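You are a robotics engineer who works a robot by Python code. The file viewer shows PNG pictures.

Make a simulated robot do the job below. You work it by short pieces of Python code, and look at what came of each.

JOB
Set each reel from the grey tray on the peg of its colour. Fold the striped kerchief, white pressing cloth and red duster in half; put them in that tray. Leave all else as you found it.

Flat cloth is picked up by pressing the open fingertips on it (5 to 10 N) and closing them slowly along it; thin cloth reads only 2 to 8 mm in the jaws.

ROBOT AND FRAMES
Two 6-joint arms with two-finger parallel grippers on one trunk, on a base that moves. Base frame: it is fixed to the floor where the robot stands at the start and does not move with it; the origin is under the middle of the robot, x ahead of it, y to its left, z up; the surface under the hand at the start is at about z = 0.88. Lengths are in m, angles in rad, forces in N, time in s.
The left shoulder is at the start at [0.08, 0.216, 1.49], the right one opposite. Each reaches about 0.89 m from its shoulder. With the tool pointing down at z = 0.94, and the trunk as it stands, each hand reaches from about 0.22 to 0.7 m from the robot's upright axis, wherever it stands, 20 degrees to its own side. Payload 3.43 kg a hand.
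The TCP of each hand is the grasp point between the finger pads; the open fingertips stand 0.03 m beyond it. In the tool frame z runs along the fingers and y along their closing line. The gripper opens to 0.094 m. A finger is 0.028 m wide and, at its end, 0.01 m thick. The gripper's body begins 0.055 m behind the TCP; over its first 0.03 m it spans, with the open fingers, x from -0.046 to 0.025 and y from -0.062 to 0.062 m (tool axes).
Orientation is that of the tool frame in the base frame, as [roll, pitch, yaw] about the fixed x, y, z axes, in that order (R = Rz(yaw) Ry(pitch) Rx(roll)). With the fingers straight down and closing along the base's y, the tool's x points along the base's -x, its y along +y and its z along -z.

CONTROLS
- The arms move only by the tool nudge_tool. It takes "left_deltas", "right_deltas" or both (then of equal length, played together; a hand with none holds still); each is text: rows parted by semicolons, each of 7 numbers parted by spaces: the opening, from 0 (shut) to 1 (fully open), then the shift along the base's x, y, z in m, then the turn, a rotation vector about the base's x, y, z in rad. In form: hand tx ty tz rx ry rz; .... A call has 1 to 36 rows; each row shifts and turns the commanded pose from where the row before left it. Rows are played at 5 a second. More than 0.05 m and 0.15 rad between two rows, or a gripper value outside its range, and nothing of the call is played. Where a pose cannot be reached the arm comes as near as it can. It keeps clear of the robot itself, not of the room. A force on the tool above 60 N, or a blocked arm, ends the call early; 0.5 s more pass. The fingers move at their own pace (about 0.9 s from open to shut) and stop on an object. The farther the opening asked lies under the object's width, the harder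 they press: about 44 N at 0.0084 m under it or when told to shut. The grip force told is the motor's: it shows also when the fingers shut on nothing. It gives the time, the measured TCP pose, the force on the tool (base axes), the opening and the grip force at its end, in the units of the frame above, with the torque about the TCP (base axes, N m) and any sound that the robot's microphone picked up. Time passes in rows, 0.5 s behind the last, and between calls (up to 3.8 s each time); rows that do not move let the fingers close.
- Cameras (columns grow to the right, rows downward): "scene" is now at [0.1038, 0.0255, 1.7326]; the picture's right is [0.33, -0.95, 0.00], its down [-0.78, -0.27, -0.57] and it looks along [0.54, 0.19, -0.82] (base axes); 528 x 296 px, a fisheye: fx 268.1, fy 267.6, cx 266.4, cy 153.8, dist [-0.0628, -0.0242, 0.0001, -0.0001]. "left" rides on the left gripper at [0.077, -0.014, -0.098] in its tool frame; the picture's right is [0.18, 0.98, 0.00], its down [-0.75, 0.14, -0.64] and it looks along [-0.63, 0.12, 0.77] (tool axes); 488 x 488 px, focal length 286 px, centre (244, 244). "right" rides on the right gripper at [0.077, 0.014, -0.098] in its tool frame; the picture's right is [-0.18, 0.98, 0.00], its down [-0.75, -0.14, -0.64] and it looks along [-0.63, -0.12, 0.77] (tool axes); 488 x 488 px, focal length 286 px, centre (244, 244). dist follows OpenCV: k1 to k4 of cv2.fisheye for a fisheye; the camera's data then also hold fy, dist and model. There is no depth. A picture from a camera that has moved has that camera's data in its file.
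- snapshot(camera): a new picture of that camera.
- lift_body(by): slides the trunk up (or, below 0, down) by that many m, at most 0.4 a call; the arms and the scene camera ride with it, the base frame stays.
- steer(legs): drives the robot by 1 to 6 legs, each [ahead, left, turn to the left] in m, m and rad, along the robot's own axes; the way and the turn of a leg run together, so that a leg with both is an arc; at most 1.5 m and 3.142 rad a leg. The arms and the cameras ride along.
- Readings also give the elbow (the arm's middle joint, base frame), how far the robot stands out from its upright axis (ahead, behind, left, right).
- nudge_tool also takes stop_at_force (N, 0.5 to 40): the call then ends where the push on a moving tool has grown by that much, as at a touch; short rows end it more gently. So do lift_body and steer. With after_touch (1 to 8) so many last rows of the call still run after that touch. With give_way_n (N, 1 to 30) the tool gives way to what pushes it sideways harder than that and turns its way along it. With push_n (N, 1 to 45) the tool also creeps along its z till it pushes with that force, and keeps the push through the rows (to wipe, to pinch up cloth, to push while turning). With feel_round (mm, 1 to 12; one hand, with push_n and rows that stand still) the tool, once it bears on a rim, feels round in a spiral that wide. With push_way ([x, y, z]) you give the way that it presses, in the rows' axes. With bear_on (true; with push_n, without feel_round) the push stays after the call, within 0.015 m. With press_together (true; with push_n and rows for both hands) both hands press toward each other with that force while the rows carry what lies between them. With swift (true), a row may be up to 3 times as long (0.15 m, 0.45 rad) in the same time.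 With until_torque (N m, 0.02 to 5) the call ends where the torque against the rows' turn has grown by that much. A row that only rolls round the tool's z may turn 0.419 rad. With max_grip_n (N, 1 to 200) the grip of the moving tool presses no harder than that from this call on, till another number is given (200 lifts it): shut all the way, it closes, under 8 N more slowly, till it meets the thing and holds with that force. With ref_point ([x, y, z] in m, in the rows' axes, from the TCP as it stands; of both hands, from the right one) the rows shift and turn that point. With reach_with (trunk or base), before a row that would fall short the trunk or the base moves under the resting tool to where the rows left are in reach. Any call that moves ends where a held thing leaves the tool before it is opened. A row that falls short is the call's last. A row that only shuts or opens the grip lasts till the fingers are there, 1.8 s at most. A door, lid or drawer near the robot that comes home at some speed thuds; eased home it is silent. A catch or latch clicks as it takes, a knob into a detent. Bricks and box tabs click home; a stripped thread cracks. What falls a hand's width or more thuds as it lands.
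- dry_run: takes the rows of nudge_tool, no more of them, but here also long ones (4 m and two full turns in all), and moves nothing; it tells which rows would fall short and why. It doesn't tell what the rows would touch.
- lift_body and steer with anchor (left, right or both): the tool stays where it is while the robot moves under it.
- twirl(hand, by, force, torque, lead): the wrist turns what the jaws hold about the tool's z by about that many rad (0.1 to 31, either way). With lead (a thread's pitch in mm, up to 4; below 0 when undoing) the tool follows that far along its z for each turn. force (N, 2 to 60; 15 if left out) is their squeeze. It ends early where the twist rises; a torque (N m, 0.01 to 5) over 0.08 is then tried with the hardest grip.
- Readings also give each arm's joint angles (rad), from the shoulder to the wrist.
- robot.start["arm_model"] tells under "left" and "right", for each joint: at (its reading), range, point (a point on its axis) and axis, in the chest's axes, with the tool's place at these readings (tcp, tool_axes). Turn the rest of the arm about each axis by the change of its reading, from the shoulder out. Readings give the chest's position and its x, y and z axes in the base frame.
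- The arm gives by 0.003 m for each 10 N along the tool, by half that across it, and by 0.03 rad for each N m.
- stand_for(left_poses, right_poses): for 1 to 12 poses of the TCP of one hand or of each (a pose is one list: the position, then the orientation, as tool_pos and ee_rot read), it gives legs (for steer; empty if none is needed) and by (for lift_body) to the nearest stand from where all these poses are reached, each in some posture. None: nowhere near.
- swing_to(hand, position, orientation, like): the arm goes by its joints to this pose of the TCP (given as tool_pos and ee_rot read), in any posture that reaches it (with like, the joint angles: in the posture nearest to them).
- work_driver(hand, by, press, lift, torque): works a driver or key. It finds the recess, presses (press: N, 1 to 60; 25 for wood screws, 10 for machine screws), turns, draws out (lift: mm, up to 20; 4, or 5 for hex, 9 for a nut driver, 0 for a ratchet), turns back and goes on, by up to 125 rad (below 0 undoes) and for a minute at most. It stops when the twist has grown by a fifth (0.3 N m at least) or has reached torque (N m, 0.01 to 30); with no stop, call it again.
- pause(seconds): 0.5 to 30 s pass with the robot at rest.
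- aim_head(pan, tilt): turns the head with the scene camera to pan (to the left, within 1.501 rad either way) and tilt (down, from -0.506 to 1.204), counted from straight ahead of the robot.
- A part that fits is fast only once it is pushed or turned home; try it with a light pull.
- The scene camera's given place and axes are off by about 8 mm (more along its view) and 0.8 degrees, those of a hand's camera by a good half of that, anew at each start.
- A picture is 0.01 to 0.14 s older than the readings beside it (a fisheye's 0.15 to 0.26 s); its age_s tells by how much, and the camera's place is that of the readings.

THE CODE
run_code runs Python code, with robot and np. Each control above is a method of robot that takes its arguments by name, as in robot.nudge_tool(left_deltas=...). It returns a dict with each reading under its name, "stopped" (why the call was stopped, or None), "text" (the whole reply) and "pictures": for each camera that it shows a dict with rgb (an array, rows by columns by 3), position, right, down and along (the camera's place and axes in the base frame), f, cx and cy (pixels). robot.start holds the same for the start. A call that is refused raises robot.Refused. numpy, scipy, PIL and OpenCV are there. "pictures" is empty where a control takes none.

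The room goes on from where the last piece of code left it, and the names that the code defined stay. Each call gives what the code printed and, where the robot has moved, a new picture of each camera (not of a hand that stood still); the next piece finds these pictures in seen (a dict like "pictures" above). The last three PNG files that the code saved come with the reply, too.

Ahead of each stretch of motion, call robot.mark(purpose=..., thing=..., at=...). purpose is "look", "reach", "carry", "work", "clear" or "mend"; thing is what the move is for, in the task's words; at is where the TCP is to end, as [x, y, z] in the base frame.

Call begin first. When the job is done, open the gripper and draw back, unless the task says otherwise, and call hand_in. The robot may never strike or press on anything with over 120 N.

Request:
begin()

```text
The code runs in /workdir/runs/start0.
time_s: 0.0
left_tool_pos: [0.506, 0.3888, 1.0508]
left_ee_rot: [3.142, 0.002, -3.14]
left_force: [0.0, 0.0, 0.0]
left_ft_torque: [0.0, 0.0, 0.0]
left_opening: 0.0941
left_grip_force: 0.0
left_joint angles: [0.386, 0.335, 0.0, 1.656, 0.002, -1.99, -0.384]
left_elbow: [0.223, 0.274, 1.16]
right_tool_pos: [0.5566, -0.0162, 1.0141]
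right_ee_rot: [-3.14, -0.002, -3.142]
right_force: [0.0, 0.0, 0.0]
right_ft_torque: [0.0, 0.0, 0.0]
right_opening: 0.0941
right_grip_force: 0.0
right_joint angles: [-0.396, 0.475, 0.0, 1.319, -0.002, -1.796, 0.396]
right_elbow: [0.263, -0.139, 1.185]
trunk travel left (down, up): [-0.822, 0.018]
robot x, y, heading: [-0.0011, 0.0002, -0.0]
stands out: [0.61, 0.33, 0.45, 0.31]
chest position: [0.0004, 0.0001, 1.49]
chest axes: [[1.0, 0.0, -0.0003], [0.0, 1.0, -0.0001], [0.0003, 0.0001, 1.0]]
head pan, tilt: [0.333, 0.967]
at 0 s; pictures: scene, right, left
```

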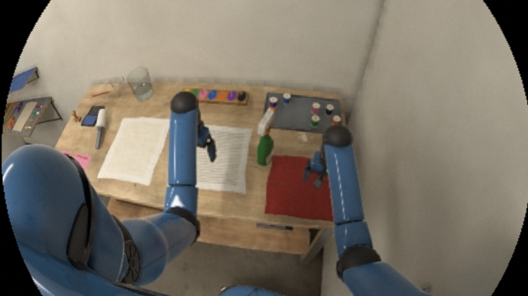

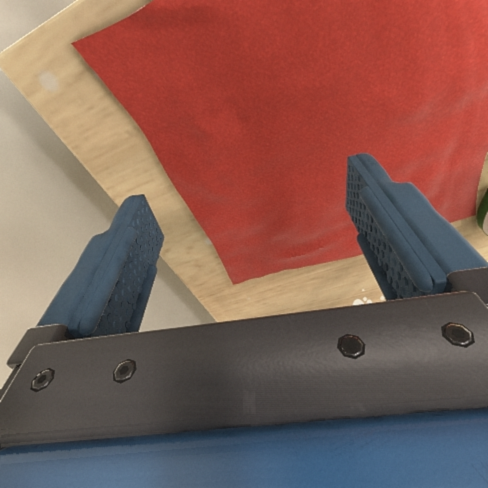

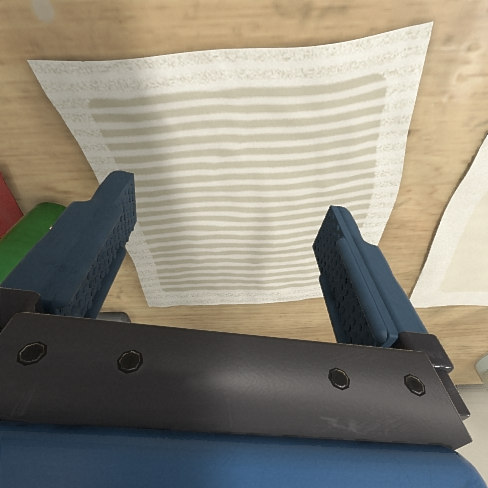

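```python
from PIL import Image
import cv2, json
print(robot.start.keys())
P=robot.start['pictures']
for k,v in P.items():
    print(k,{a:(b if a!='rgb' else b.shape) for a,b in v.items()})
print(robot.start['arm_model'])
im=Image.fromarray(P['scene']['rgb'])
im.resize((528*3,296*3),Image.LANCZOS).save('s0.png')
im.crop((170,70,370,170)).resize((1600,800),Image.LANCZOS).save('s1.png')
print([m for m in dir(robot) if not m.startswith('_')])
```

```text
dict_keys(['stopped', 'text', 'time_s', 'left_tool_pos', 'left_ee_rot', 'left_force', 'left_ft_torque', 'left_opening', 'left_grip_force', 'left_joint angles', 'left_elbow', 'right_tool_pos', 'right_ee_rot', 'right_force', 'right_ft_torque', 'right_opening', 'right_grip_force', 'right_joint angles', 'right_elbow', 'trunk travel left (down, up)', 'robot x, y, heading', 'stands out', 'chest position', 'chest axes', 'head pan, tilt', 'pictures', 'arm_model'])
scene {'position': array([0.1038, 0.0255, 1.7326]), 'right': array([ 0.3269, -0.9451,  0.    ]), 'down': array([-0.7783, -0.2692, -0.5673]), 'along': array([ 0.5361,  0.1854, -0.8235]), 'f': 268.1, 'cx': 266.4, 'cy': 153.8, 'fy': 267.6, 'dist': array([-0.0628, -0.0242,  0.0001, -0.0001]), 'model': 'fisheye', 'age_s': 0.236, 'rgb': (296, 528, 3)}
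right {'position': array([ 0.4803, -0.0018,  1.1117]), 'right': array([ 0.1849,  0.9827, -0.0025]), 'down': array([ 0.7548, -0.1404,  0.6408]), 'along': array([ 0.6293, -0.1204, -0.7678]), 'f': 286.1, 'cx': 244.0, 'cy': 244.0, 'age_s': 0.033, 'rgb': (488, 488, 3)}
left {'position': array([0.4287, 0.3741, 1.1491]), 'right': array([-1.848e-01,  9.828e-01, -8.000e-04]), 'down': array([0.7535, 0.1422, 0.6419]), 'along': array([ 0.631 ,  0.118 , -0.7668]), 'f': 286.1, 'cx': 244.0, 'cy': 244.0, 'age_s': 0.036, 'rgb': (488, 488, 3)}
{'left': {'at': [0.38659, 0.3358, 0.0, 1.65579, 0.00087, -1.99055, -0.3845], 'range': [[-1.8675, 1.8675], [-1.15192, 2.16421], [0.0, 0.0], [0.03491, 2.56563], [-2.86234, 2.86234], [-2.00713, 2.00713], [-3.00197, 3.00197]], 'point': [[0.0796, 0.2155, 0.1021], [0.0796, 0.2155, 0.0002], [0.1128, 0.229, -0.1024], [0.2227, 0.2737, -0.3297], [0.3226, 0.3144, -0.322], [0.5051, 0.3887, -0.2337], [0.5052, 0.3887, -0.3037]], 'axis': [[-0.0003, -0.0001, 1.0], [0.377, -0.9262, 0.0], [0.0, 0.0, 0.0], [0.377, -0.9262, 0.0], [-0.8454, -0.3441, -0.4086], [0.3766, -0.9264, 0.0009], [-0.0015, 0.0004, 1.0]], 'slides': [False, False, False, False, False, False, False], 'tcp': [0.5054, 0.3886, -0.4387], 'tool_axes': [[-1.0, -0.0016, -0.0015], [-0.0016, 1.0, -0.0004], [0.0015, -0.0004, -1.0]]}, 'right': {'at': [-0.39689, 0.47543, 0.0, 1.31929, -0.0014, -1.79612, 0.39654], 'range': [[-1.8675, 1.8675], [-1.15192, 2.16421], [0.0, 0.0], [0.03491, 2.56563], [-2.86234, 2.86234], [-2.00713, 2.00713], [-3.00197, 3.00197]], 'point': [[0.0796, -0.2158, 0.1021], [0.0796, -0.2158, 0.0002], [0.1255, -0.1965, -0.0964], [0.263, -0.1389, -0.305], [0.362, -0.0974, -0.3185], [0.5562, -0.016, -0.2705], [0.5561, -0.0161, -0.3405]], 'axis': [[0.0003, 0.0001, -1.0], [0.3866, -0.9222, 0.0], [0.0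, 0.0, 0.0], [0.3866, -0.9222, 0.0], [0.8991, 0.3769, 0.2224], [0.3863, -0.9224, 0.0014], [-0.0004, -0.0017, -1.0]], 'slides': [False, False, False, False, False, False, False], 'tcp': [0.5561, -0.0163, -0.4755], 'tool_axes': [[-1.0, -0.0001, 0.0004], [-0.0001, 1.0, -0.0017], [-0.0004, -0.0017, -1.0]]}}
['Refused', 'start']
at 0 s; pictures: s0.png, s1.png
```

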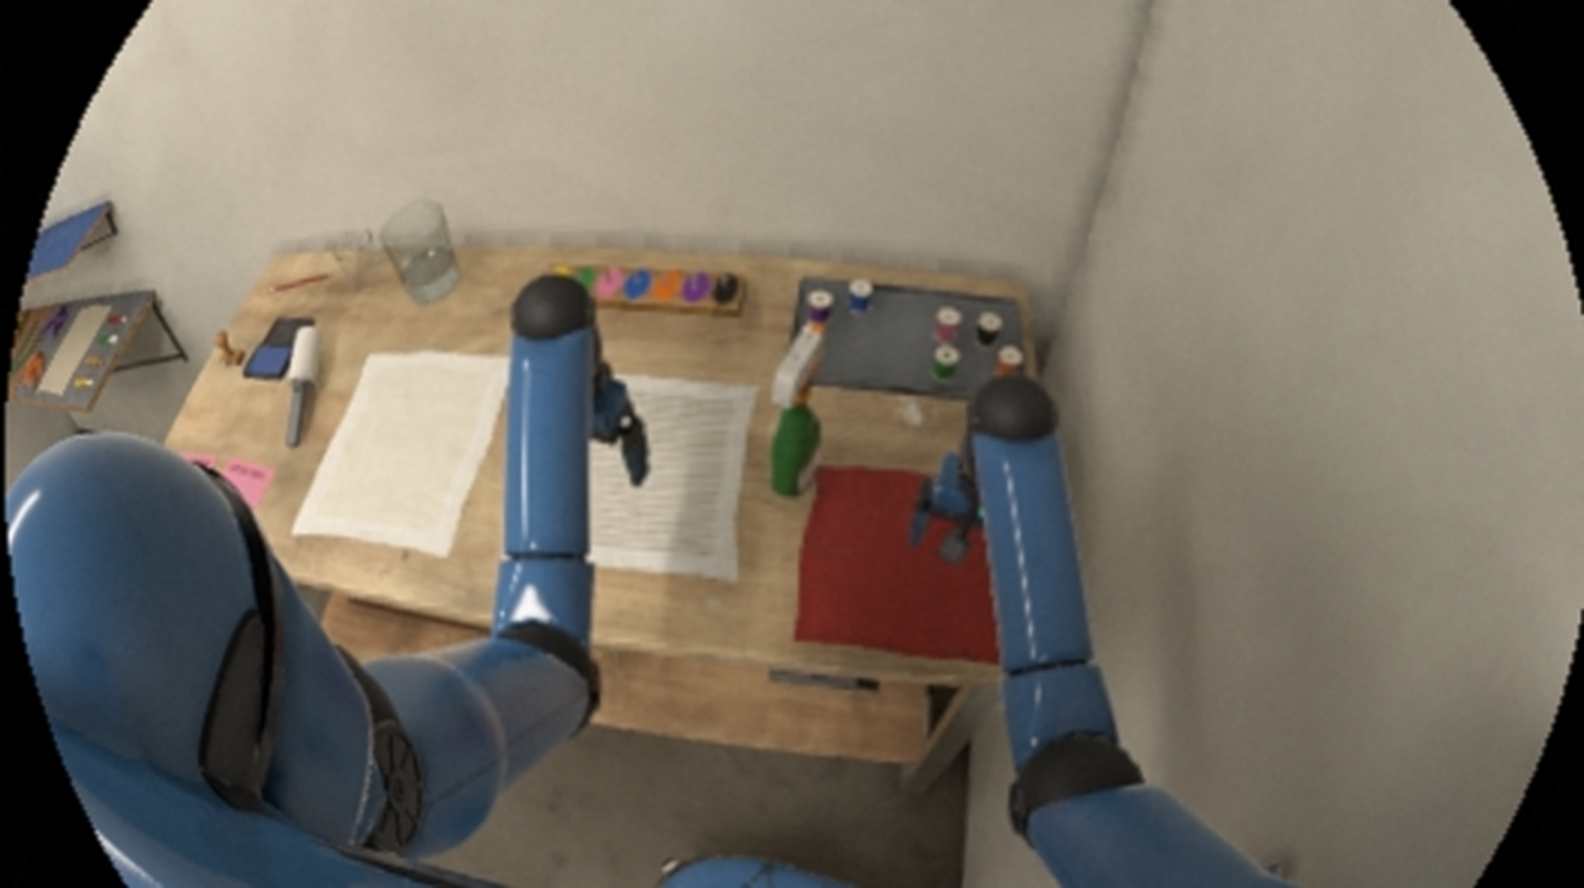

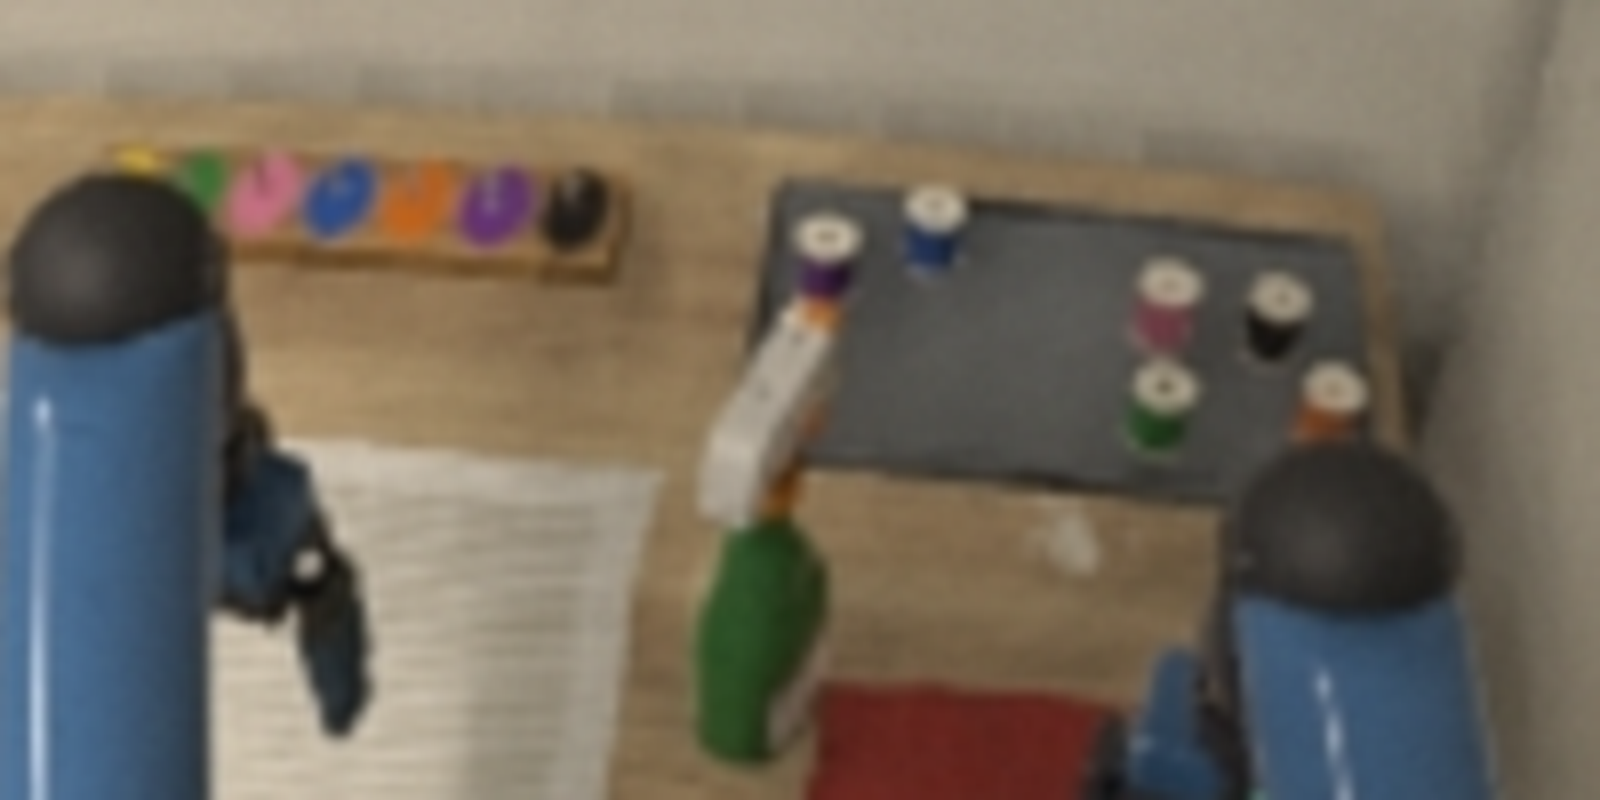

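```python
from scipy.spatial.transform import Rotation as Rot
from PIL import ImageDraw
def cam_R(c): 
    M=np.stack([c['right'],c['down'],c['along']],1).astype(float)
    u,s,vt=np.linalg.svd(M); return u@vt
def proj(c,X):
    X=np.atleast_2d(np.asarray(X,float)); q=(X-np.asarray(c['position']))@cam_R(c)
    if c.get('model')=='fisheye':
        r=np.hypot(q[:,0],q[:,1])+1e-12; th=np.arctan2(r,q[:,2]); k=c['dist']
        td=th*(1+k[0]*th**2+k[1]*th**4+k[2]*th**6+k[3]*th**8)
        return np.stack([c['f']*td*q[:,0]/r+c['cx'],c['fy']*td*q[:,1]/r+c['cy']],1)
    z=np.where(q[:,2]>1e-4,q[:,2],1e-4)
    return np.stack([c['f']*q[:,0]/z+c['cx'],c['f']*q[:,1]/z+c['cy']],1)
def ray(c,uv):
    u,v=uv
    if c.get('model')=='fisheye':
        a=(u-c['cx'])/c['f']; b=(v-c['cy'])/c['fy']; td=np.hypot(a,b)+1e-12; th=td; k=c['dist']
        for _ in range(30): th=td/(1+k[0]*th**2+k[1]*th**4+k[2]*th**6+k[3]*th**8)
        d=np.array([a/td*np.sin(th),b/td*np.sin(th),np.cos(th)])
    else:
        d=np.array([(u-c['cx'])/c['f'],(v-c['cy'])/c['f'],1.]); d/=np.linalg.norm(d)
    return cam_R(c)@d
def bp(c,uv,z):
    d=ray(c,uv); p=np.asarray(c['position']); return p+d*(z-p[2])/d[2]
def tri(obs):
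    A=np.zeros((3,3)); b=np.zeros(3)
    for c,uv in obs:
        d=ray(c,uv); M=np.eye(3)-np.outer(d,d); A+=M; b+=M@np.asarray(c['position'])
    X=np.linalg.solve(A,b)
    return X,[np.round(proj(c,X)[0]-uv,1) for c,uv in obs]
def ortho(c,x0,x1,y0,y1,z,res=0.001,name=None,grid=0.05):
    # picture: up = +x, left = +y
    xs=np.arange(x1,x0,-res); ys=np.arange(y1,y0,-res)
    Y,X=np.meshgrid(ys,xs); pts=np.stack([X.ravel(),Y.ravel(),np.full(X.size,z)],1)
    uv=proj(c,pts).reshape(X.shape+(2,)).astype(np.float32)
    o=cv2.remap(np.ascontiguousarray(c['rgb']),uv[...,0],uv[...,1],cv2.INTER_CUBIC)
    im=Image.fromarray(o)
    if grid:
        d=ImageDraw.Draw(im,'RGBA')
        for g in np.arange(np.ceil(x0/grid-1e-6)*grid,x1,grid):
            r=(x1-g)/res; d.line([(0,r),(im.width,r)],fill=(0,255,255,70)); d.text((2,r-11),'%.2f'%g,fill=(0,0,255,255))
        for g in np.arange(np.ceil(y0/grid-1e-6)*grid,y1,grid):
            r=(y1-g)/res; d.line([(r,0),(r,im.height)],fill=(0,255,255,70)); d.text((r+2,2),'%.2f'%g,fill=(0,0,255,255))
    if name: im.save(name)
    return im
def zoom(c,box,s,name,pts=None):
    im=Image.fromarray(c['rgb']).crop(box); im=im.resize((im.width*s,im.height*s),Image.BICUBIC)
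    d=ImageDraw.Draw(im,'RGBA')
    if pts is not None:
        for u,v in pts:
            a=(u-box[0]+.5)*s; b=(v-box[1]+.5)*s; d.line([(a-5,b),(a+5,b)],fill=(0,255,0,255)); d.line([(a,b-5),(a,b+5)],fill=(0,255,0,255))
    if name: im.save(name)
    return im
S0=P['scene']; L0=P['left']; R0=P['right']
ortho(S0,0.2,1.1,-0.35,1.35,0.88,0.001,'o0.png',0.1)
ortho(L0,0.3,0.9,0.1,0.8,0.88,0.0008,'o1.png')
ortho(R0,0.3,0.9,-0.3,0.3,0.88,0.0008,'o2.png')
```

```text
at 0 s; pictures: o0.png, o1.png, o2.png
```

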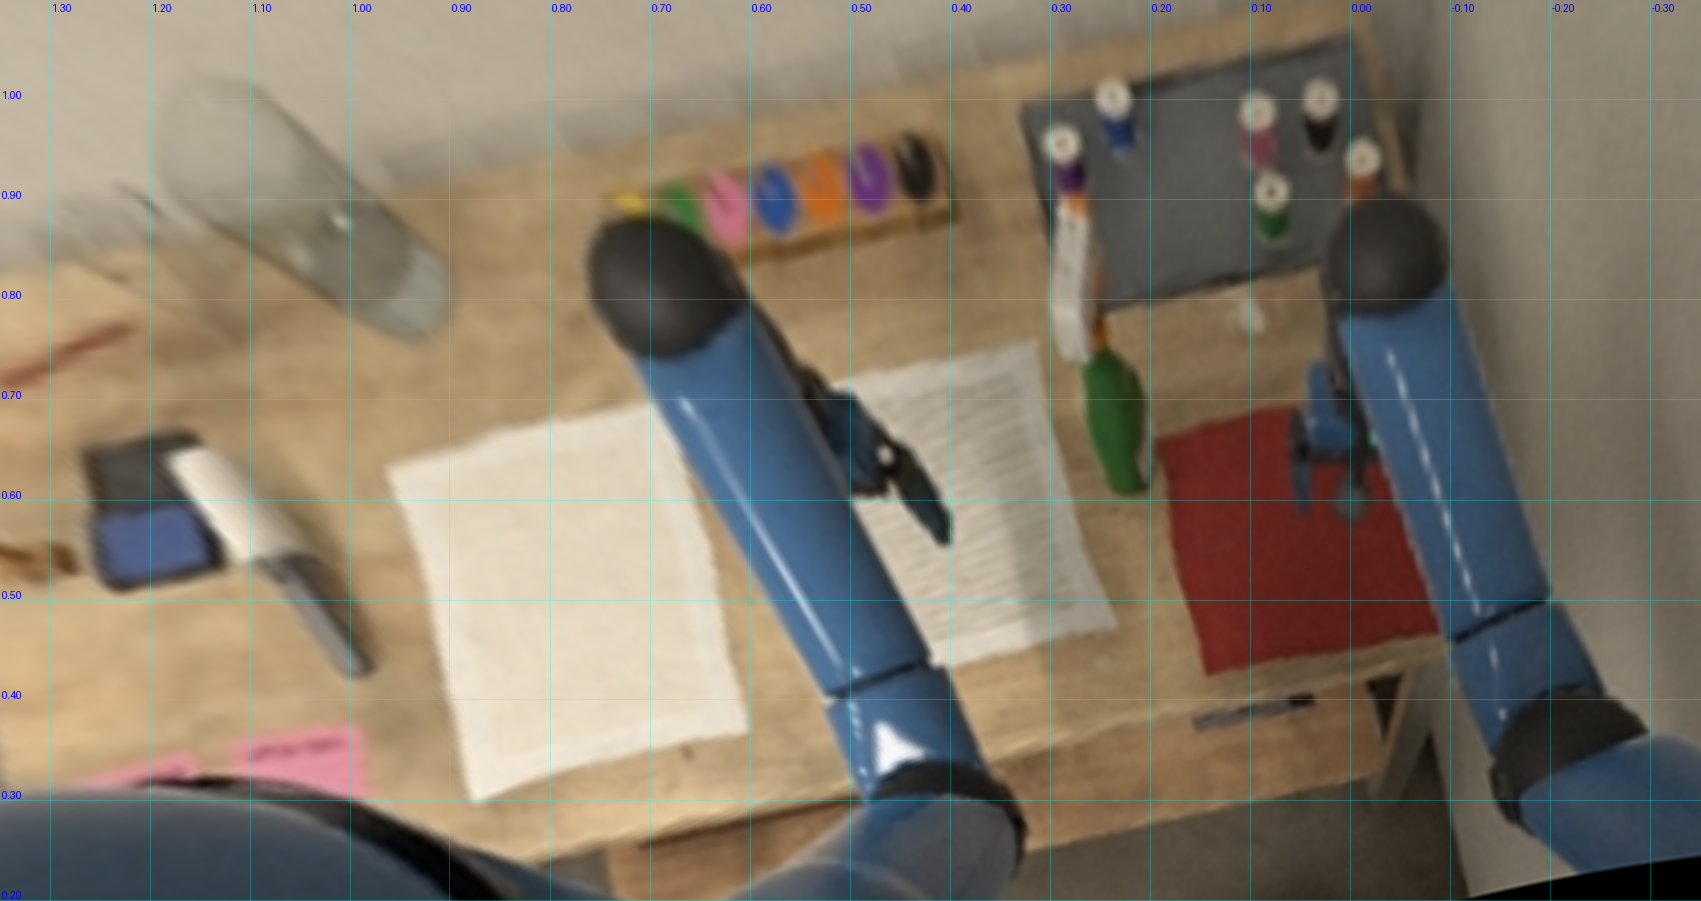

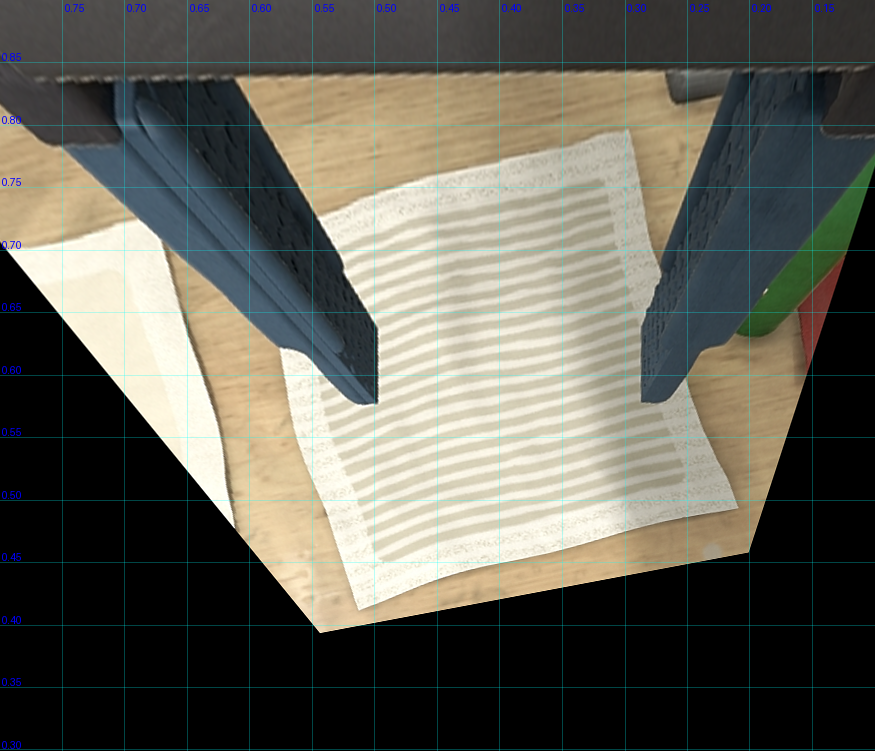

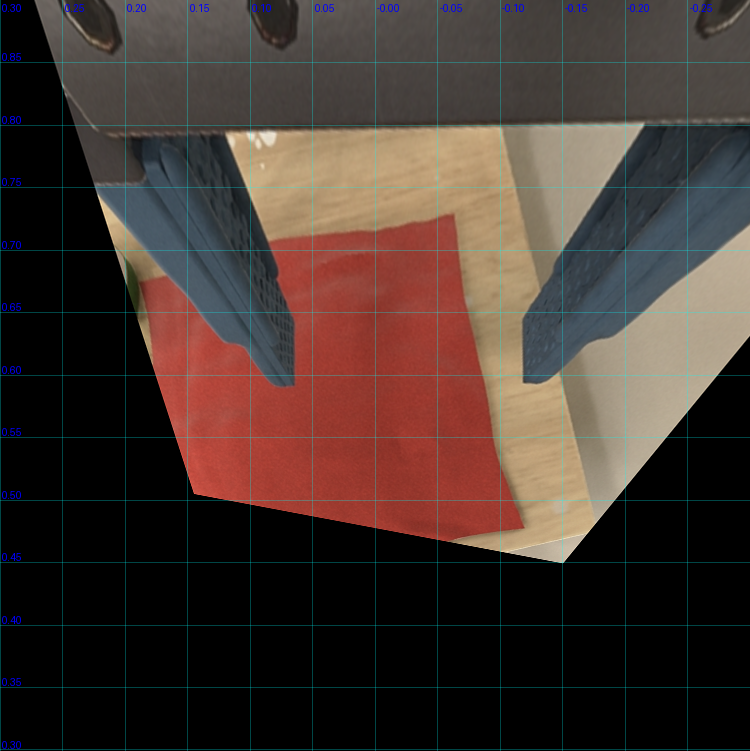

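```python
def o2w(px,py,x1,y1,res,z=0.88): return np.array([x1-py*res,y1-px*res,z])
def sc(px,py): return proj(S0,o2w(px,py,1.1,1.35,0.001))[0]
print(tri([(S0,sc(1117,628)),(L0,(27,60))]))
print(tri([(S0,sc(1038,341)),(L0,(148,307))]))
print(tri([(S0,sc(1155,438)),(R0,proj(R0,o2w(140,282,.9,.3,.0008))[0])]))
print(tri([(S0,sc(1103,662)),(L0,(43,10))]))
# floor/wall edge
for uv in [(322,290),(322,270),(323,250)]: print(bp(S0,uv,0))
zoom(S0,(250,150,420,296),8,'z0.png')
zoom(S0,(0,50,200,220),6,'z1.png')
```

```text
(array([0.47699006, 0.226861  , 0.89916334]), [array([ 1.8, -3.1]), array([  2.6, -18.6])])
(array([0.73748656, 0.30465431, 0.91727986]), [array([-0.6, -1.6]), array([-2.2, -4.9])])
(array([0.67644745, 0.19638495, 0.86858104]), [array([ 0.8, -1.3]), array([ 1.4, -6. ])])
(array([0.44639141, 0.24143049, 0.88983652]), [array([ 2.1, -2.7]), array([  4.5, -19.2])])
[ 0.34366231 -0.26901202  0.        ]
[ 0.47876451 -0.22861758  0.        ]
[ 0.6173173  -0.19643186  0.        ]
at 0 s; pictures: z0.png, z1.png
```

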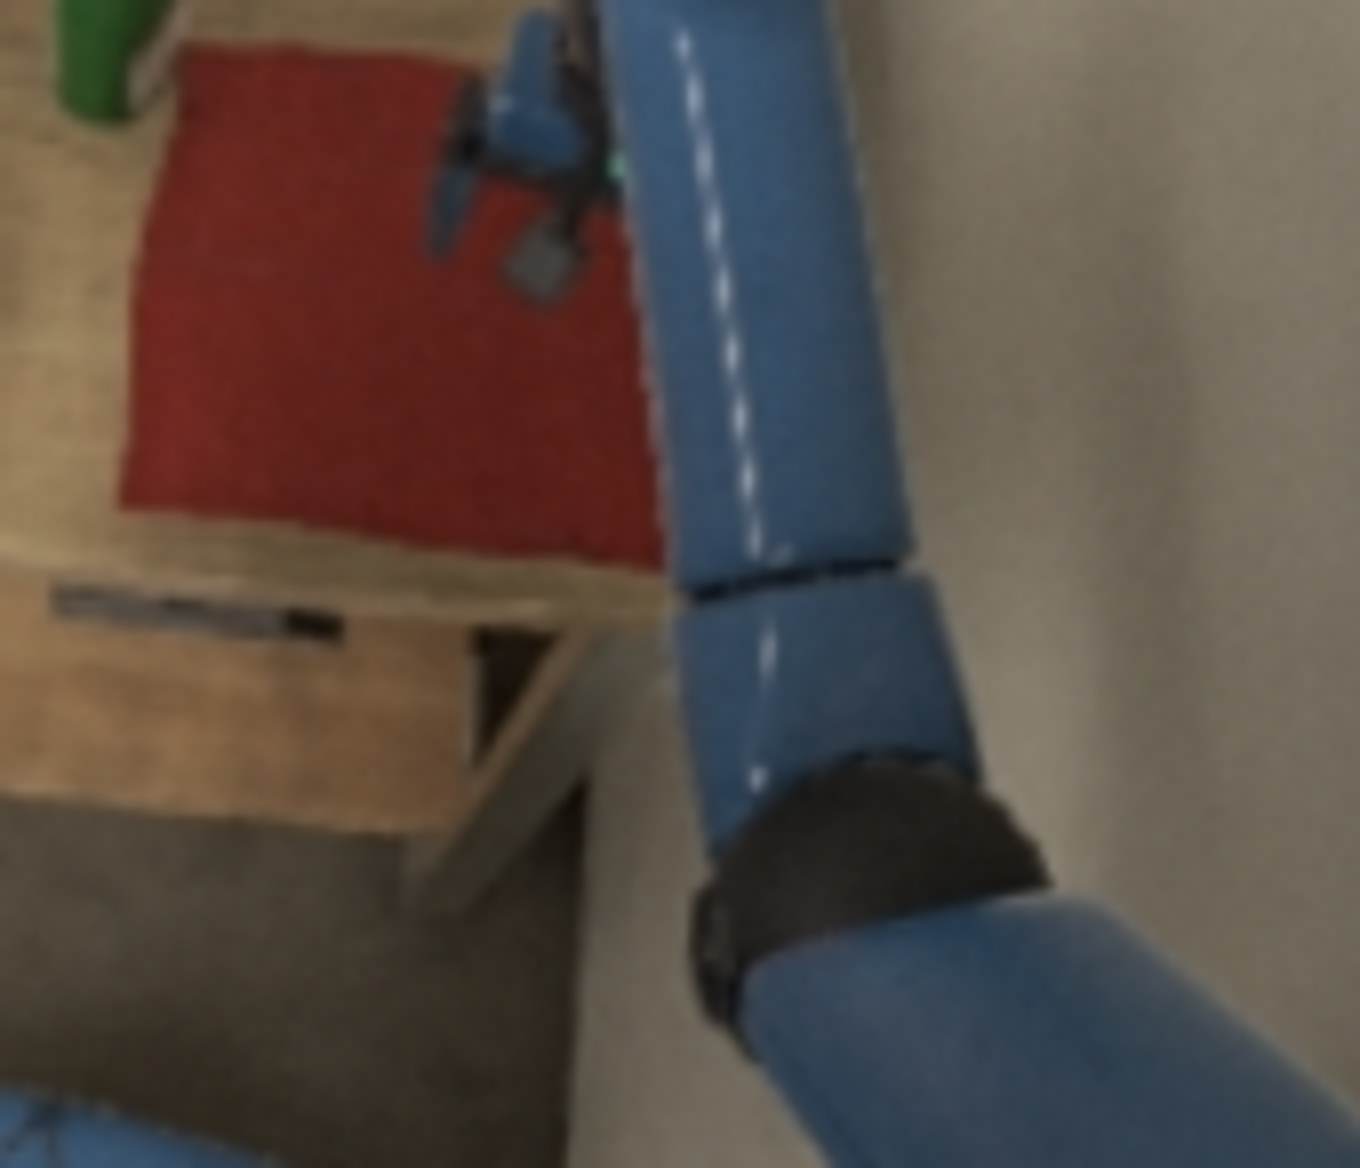

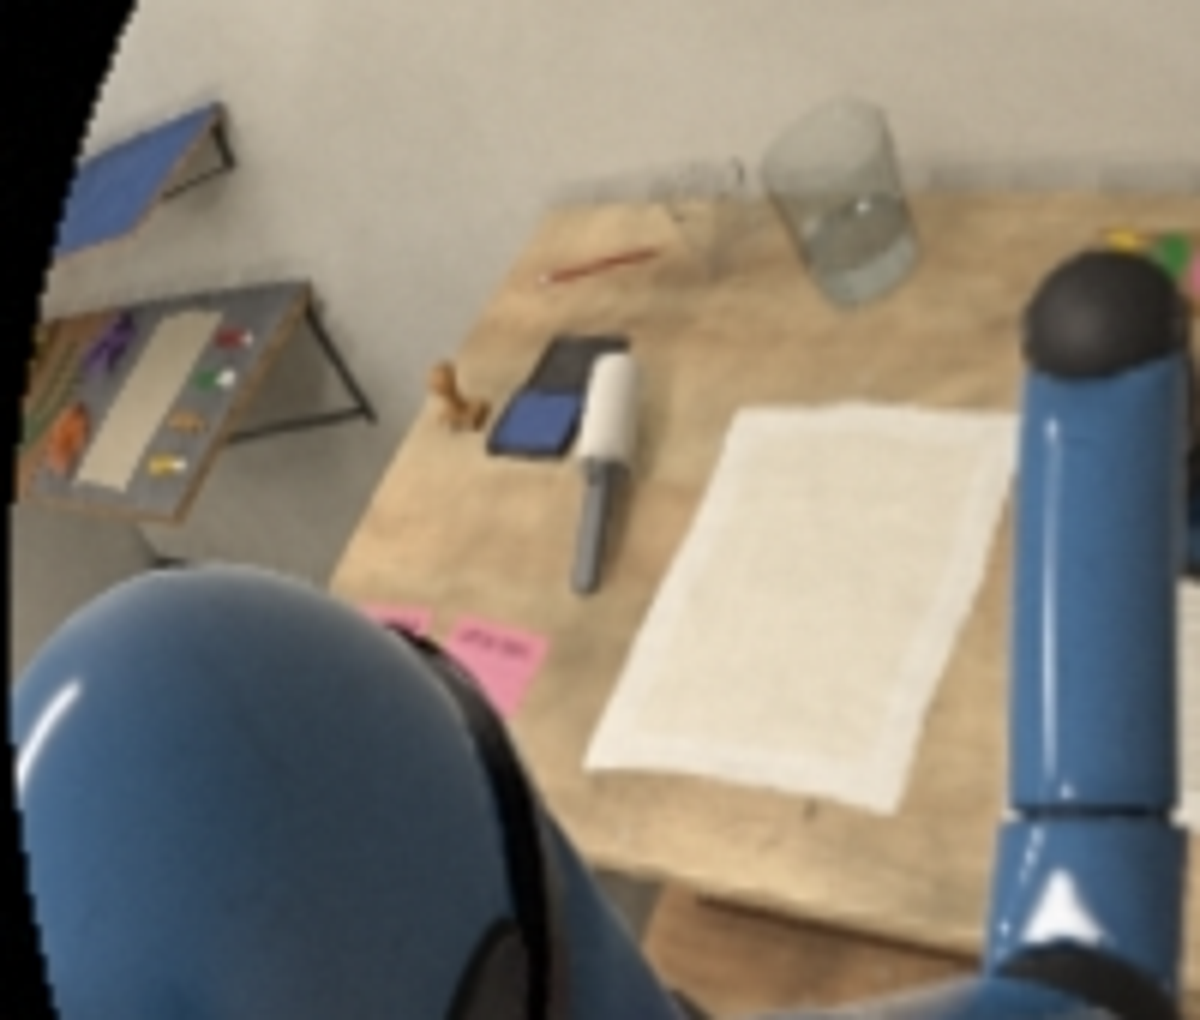

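```python
robot.mark(purpose="look",thing="room between base, table and wall",at=[0.5566,-0.0162,1.0141])
r=robot.aim_head(pan=0.1,tilt=1.204)
print(r['text'])
S1=robot.snapshot(camera='scene')['pictures']['scene']
print({k:v for k,v in S1.items() if k!='rgb'})
zoom(S1,(0,0,528,296),3,'z0.png')
ortho(S1,-0.3,0.9,-0.6,1.0,0.0,0.0015,'o0.png',0.1)
ortho(S1,-0.3,0.9,-0.6,1.0,0.25,0.0015,'o1.png',0.1)
```

```text
time_s: 1.2
left_tool_pos: [0.5059, 0.3888, 1.0508]
left_ee_rot: [3.142, 0.002, -3.14]
left_force: [0.0, 0.0, 0.0]
left_ft_torque: [-0.01, 0.01, 0.0]
left_opening: 0.0941
left_grip_force: 0.1
left_joint angles: [0.386, 0.335, 0.0, 1.656, 0.002, -1.99, -0.384]
left_elbow: [0.223, 0.274, 1.16]
right_tool_pos: [0.5565, -0.0162, 1.0141]
right_ee_rot: [-3.14, 0.0, -3.142]
right_force: [0.1, -0.1, 0.4]
right_ft_torque: [0.01, -0.01, -0.02]
right_opening: 0.0941
right_grip_force: 0.0
right_joint angles: [-0.396, 0.475, 0.0, 1.319, -0.002, -1.796, 0.396]
right_elbow: [0.263, -0.139, 1.185]
trunk travel left (down, up): [-0.822, 0.018]
robot x, y, heading: [-0.0011, 0.0002, -0.0]
stands out: [0.61, 0.33, 0.45, 0.31]
chest position: [0.0003, 0.0001, 1.49]
chest axes: [[1.0, 0.0, -0.0002], [0.0, 1.0, -0.0001], [0.0002, 0.0001, 1.0]]
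head pan, tilt: [0.099, 1.199]
{'position': array([0.0898, 0.0061, 1.7166]), 'right': array([ 0.1001, -0.995 ,  0.    ]), 'down': array([-0.927 , -0.0933, -0.3632]), 'along': array([ 0.3614,  0.0363, -0.9317]), 'f': 268.1, 'cx': 266.4, 'cy': 153.8, 'fy': 267.6, 'dist': array([-0.0628, -0.0242,  0.0001, -0.0001]), 'model': 'fisheye', 'age_s': 0.235}
at 1 s; pictures: scene, z0.png, o0.png, o1.png
```

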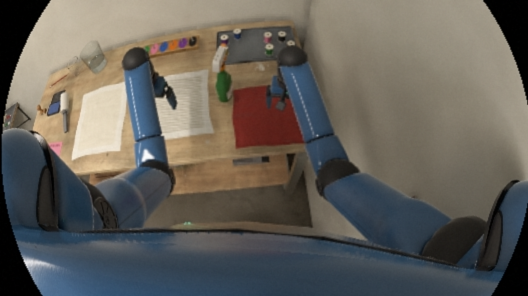

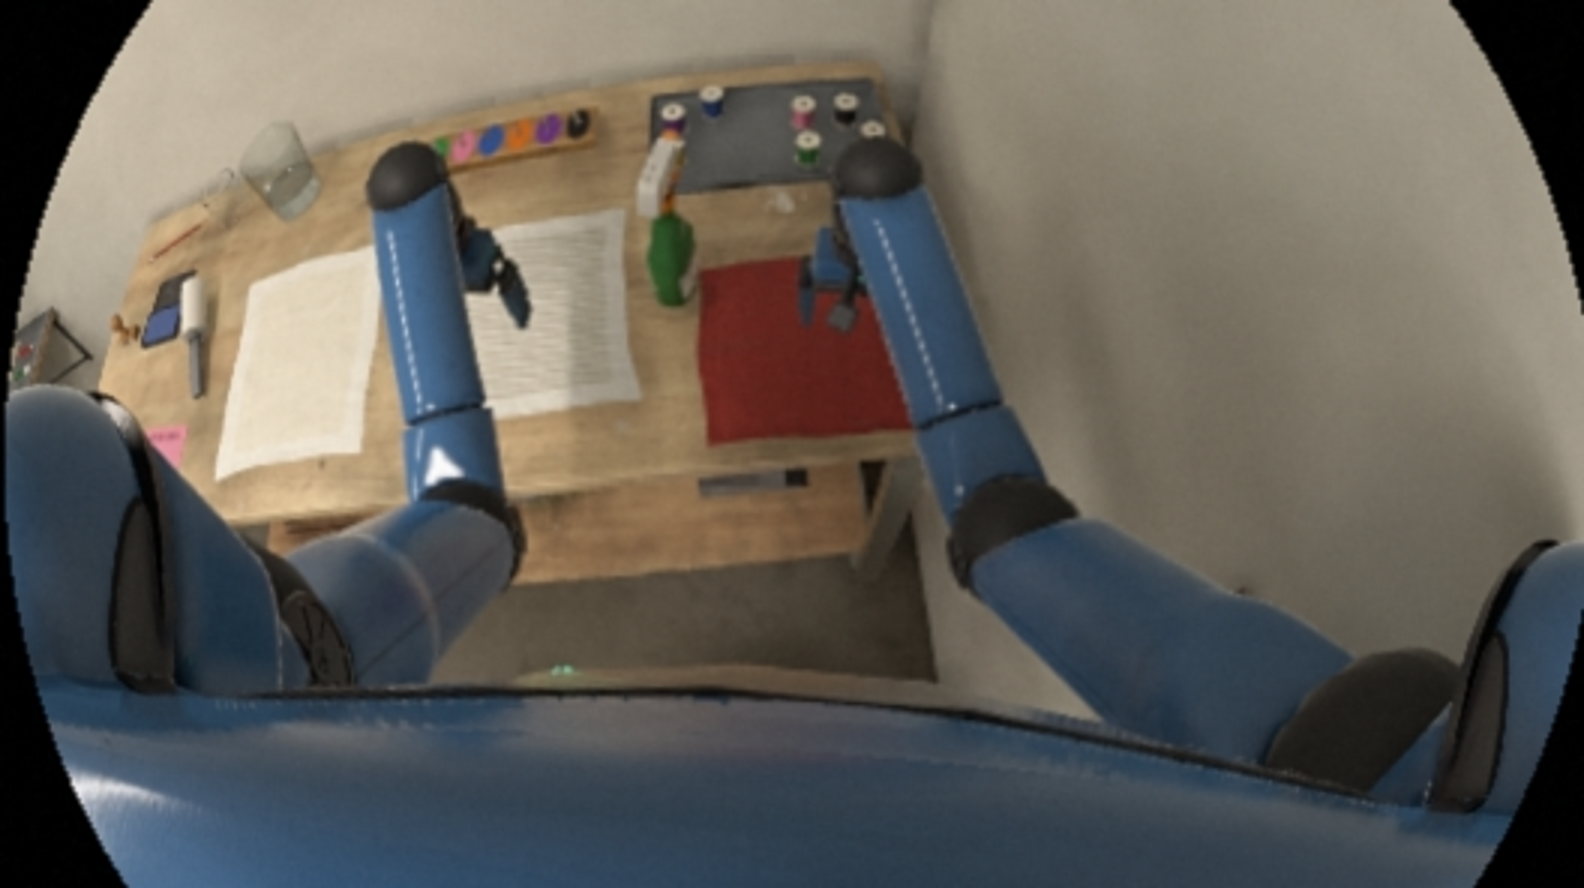

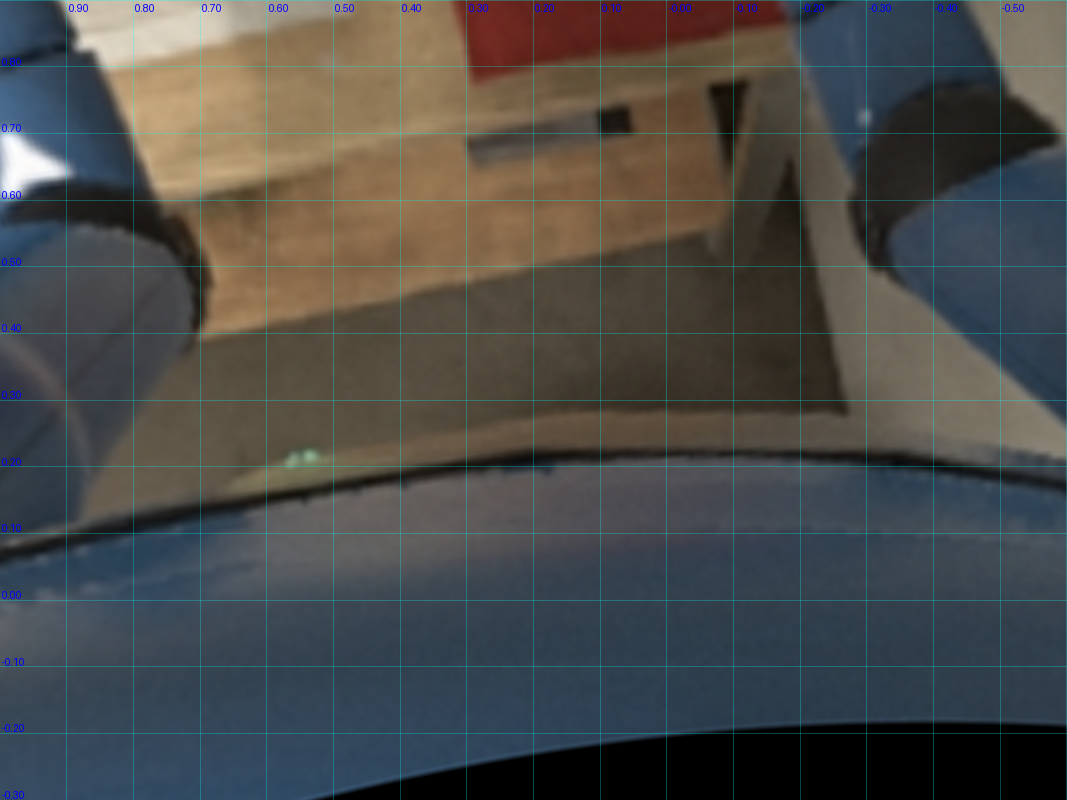

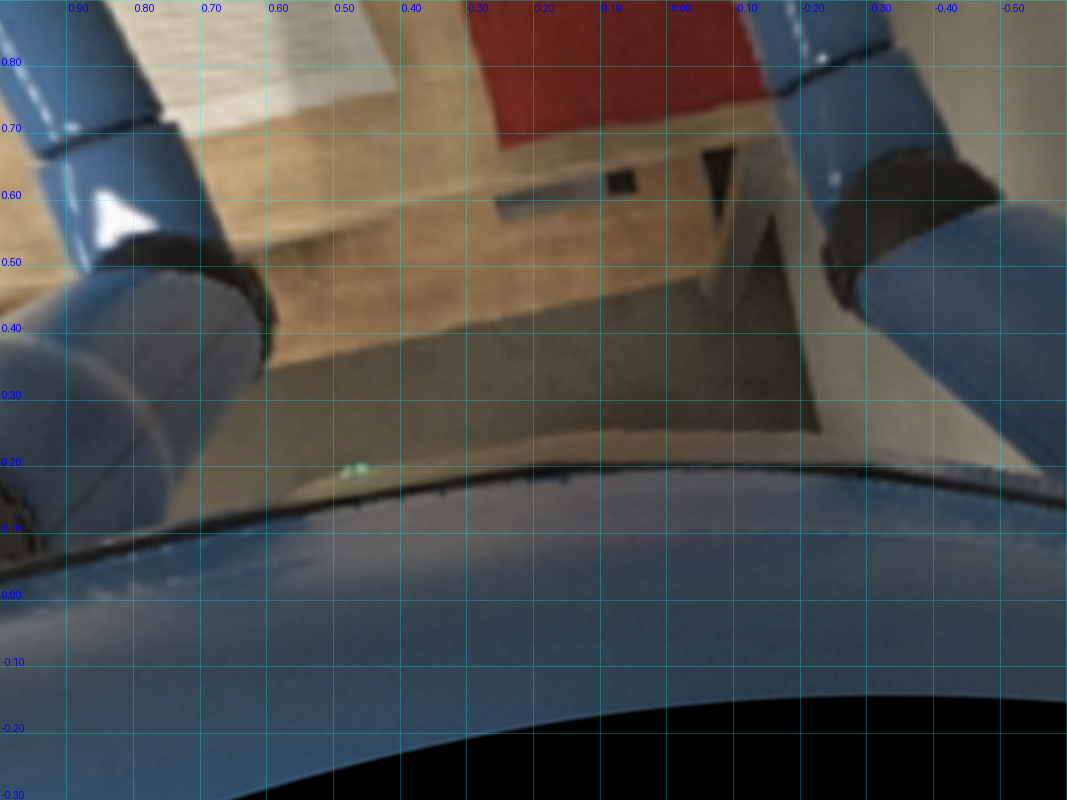

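```python
ortho(S0,-0.1,0.7,-0.4,0.7,0.25,0.001,'o0.png',0.1)
zoom(S0,(190,250,330,296),10,'z0.png')
for z in (0,0.1,0.25,0.4,0.8,1.2): print(z,[np.round(bp(S0,uv,z),3) for uv in [(221,295),(232,288),(250,286),(270,288),(286,295)]])
print(bp(S0,(303,264),0),bp(S1,(289,194),0))
```

```text
0 [array([0.105, 0.331, 0.   ]), array([0.178, 0.283, 0.   ]), array([0.234, 0.18 , 0.   ]), array([0.263, 0.056, 0.   ]), array([ 0.248, -0.055,  0.   ])]
0.1 [array([0.105, 0.314, 0.1  ]), array([0.174, 0.268, 0.1  ]), array([0.226, 0.171, 0.1  ]), array([0.254, 0.055, 0.1  ]), array([ 0.24 , -0.051,  0.1  ])]
0.25 [array([0.105, 0.287, 0.25 ]), array([0.168, 0.246, 0.25 ]), array([0.215, 0.158, 0.25 ]), array([0.24 , 0.052, 0.25 ]), array([ 0.227, -0.044,  0.25 ])]
0.4 [array([0.105, 0.261, 0.4  ]), array([0.161, 0.223, 0.4  ]), array([0.204, 0.145, 0.4  ]), array([0.226, 0.049, 0.4  ]), array([ 0.215, -0.037,  0.4  ])]
0.8 [array([0.104, 0.19 , 0.8  ]), array([0.144, 0.164, 0.8  ]), array([0.174, 0.109, 0.8  ]), array([0.19 , 0.042, 0.8  ]), array([ 0.182, -0.018,  0.8  ])]
1.2 [array([0.104, 0.12 , 1.2  ]), array([0.127, 0.105, 1.2  ]), array([0.144, 0.073, 1.2  ]), array([0.153, 0.035, 1.2  ]), array([1.48e-01, 1.00e-03, 1.20e+00])]
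[ 0.48529113 -0.09452002  0.        ] [ 0.4881212  -0.10300853  0.        ]
at 1 s; pictures: o0.png, z0.png
```

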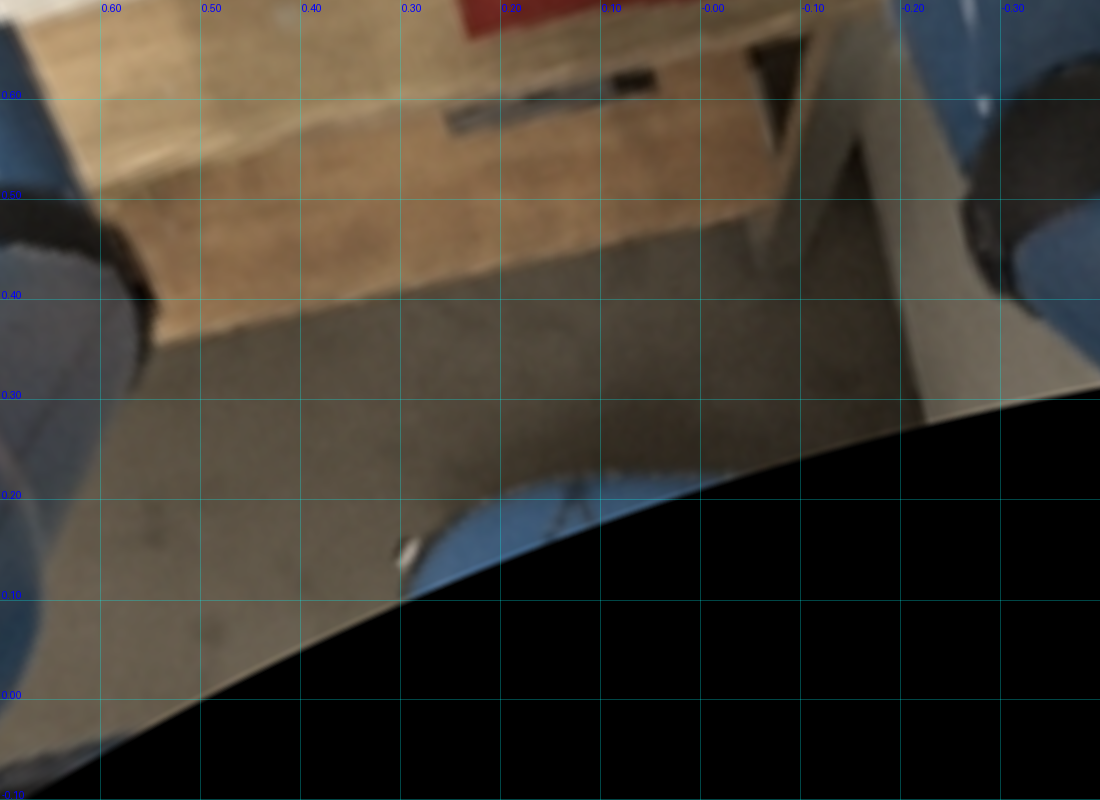

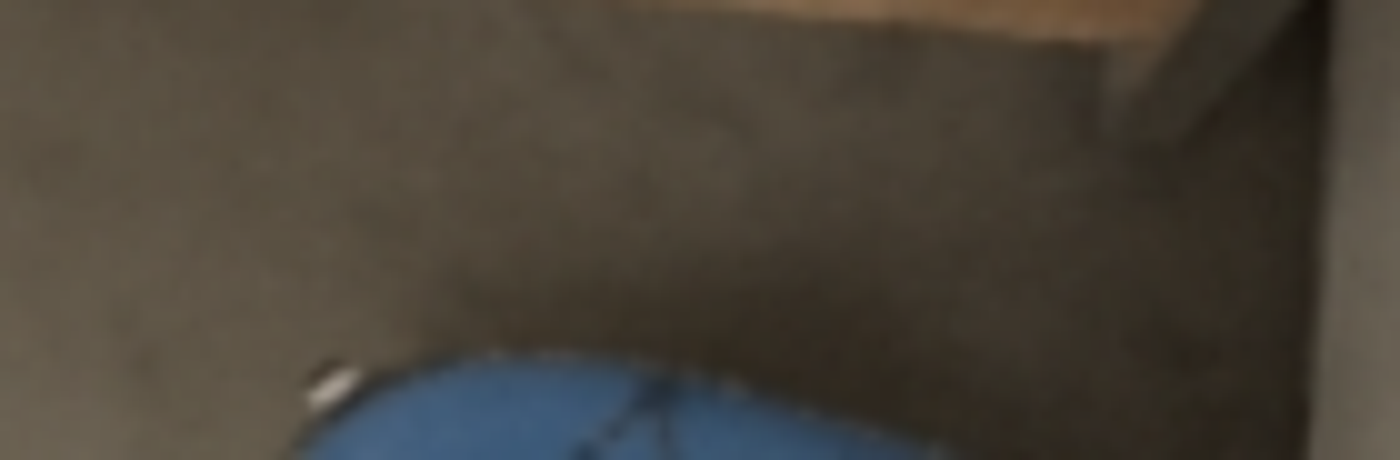

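```python
def zoomg(c,box,s,name,pts=None,step=10):
    im=zoom(c,box,s,None,pts); d=ImageDraw.Draw(im,'RGBA')
    for u in range((box[0]//step+1)*step,box[2],step):
        a=(u-box[0]+.5)*s; d.line([(a,0),(a,8)],fill=(255,0,0,255)); d.text((a+2,8),str(u),fill=(255,0,0,255))
    for v in range((box[1]//step+1)*step,box[3],step):
        b=(v-box[1]+.5)*s; d.line([(0,b),(8,b)],fill=(255,0,0,255)); d.text((10,b-5),str(v),fill=(255,0,0,255))
    if name: im.save(name)
    return im
zoomg(S0,(180,80,350,230),8,'z0.png')
zoomg(S1,(130,10,320,160),8,'z1.png')
# averaged picture of the rack
ims=[robot.snapshot(camera='scene')['pictures']['scene']['rgb'].astype(float) for _ in range(4)]
S1a=dict(S1); S1a['rgb']=np.mean(ims,0).astype(np.uint8)
zoomg(S1a,(138,28,208,63),20,'z2.png')
```

```text
at 1 s; pictures: z0.png, z1.png, z2.png
```

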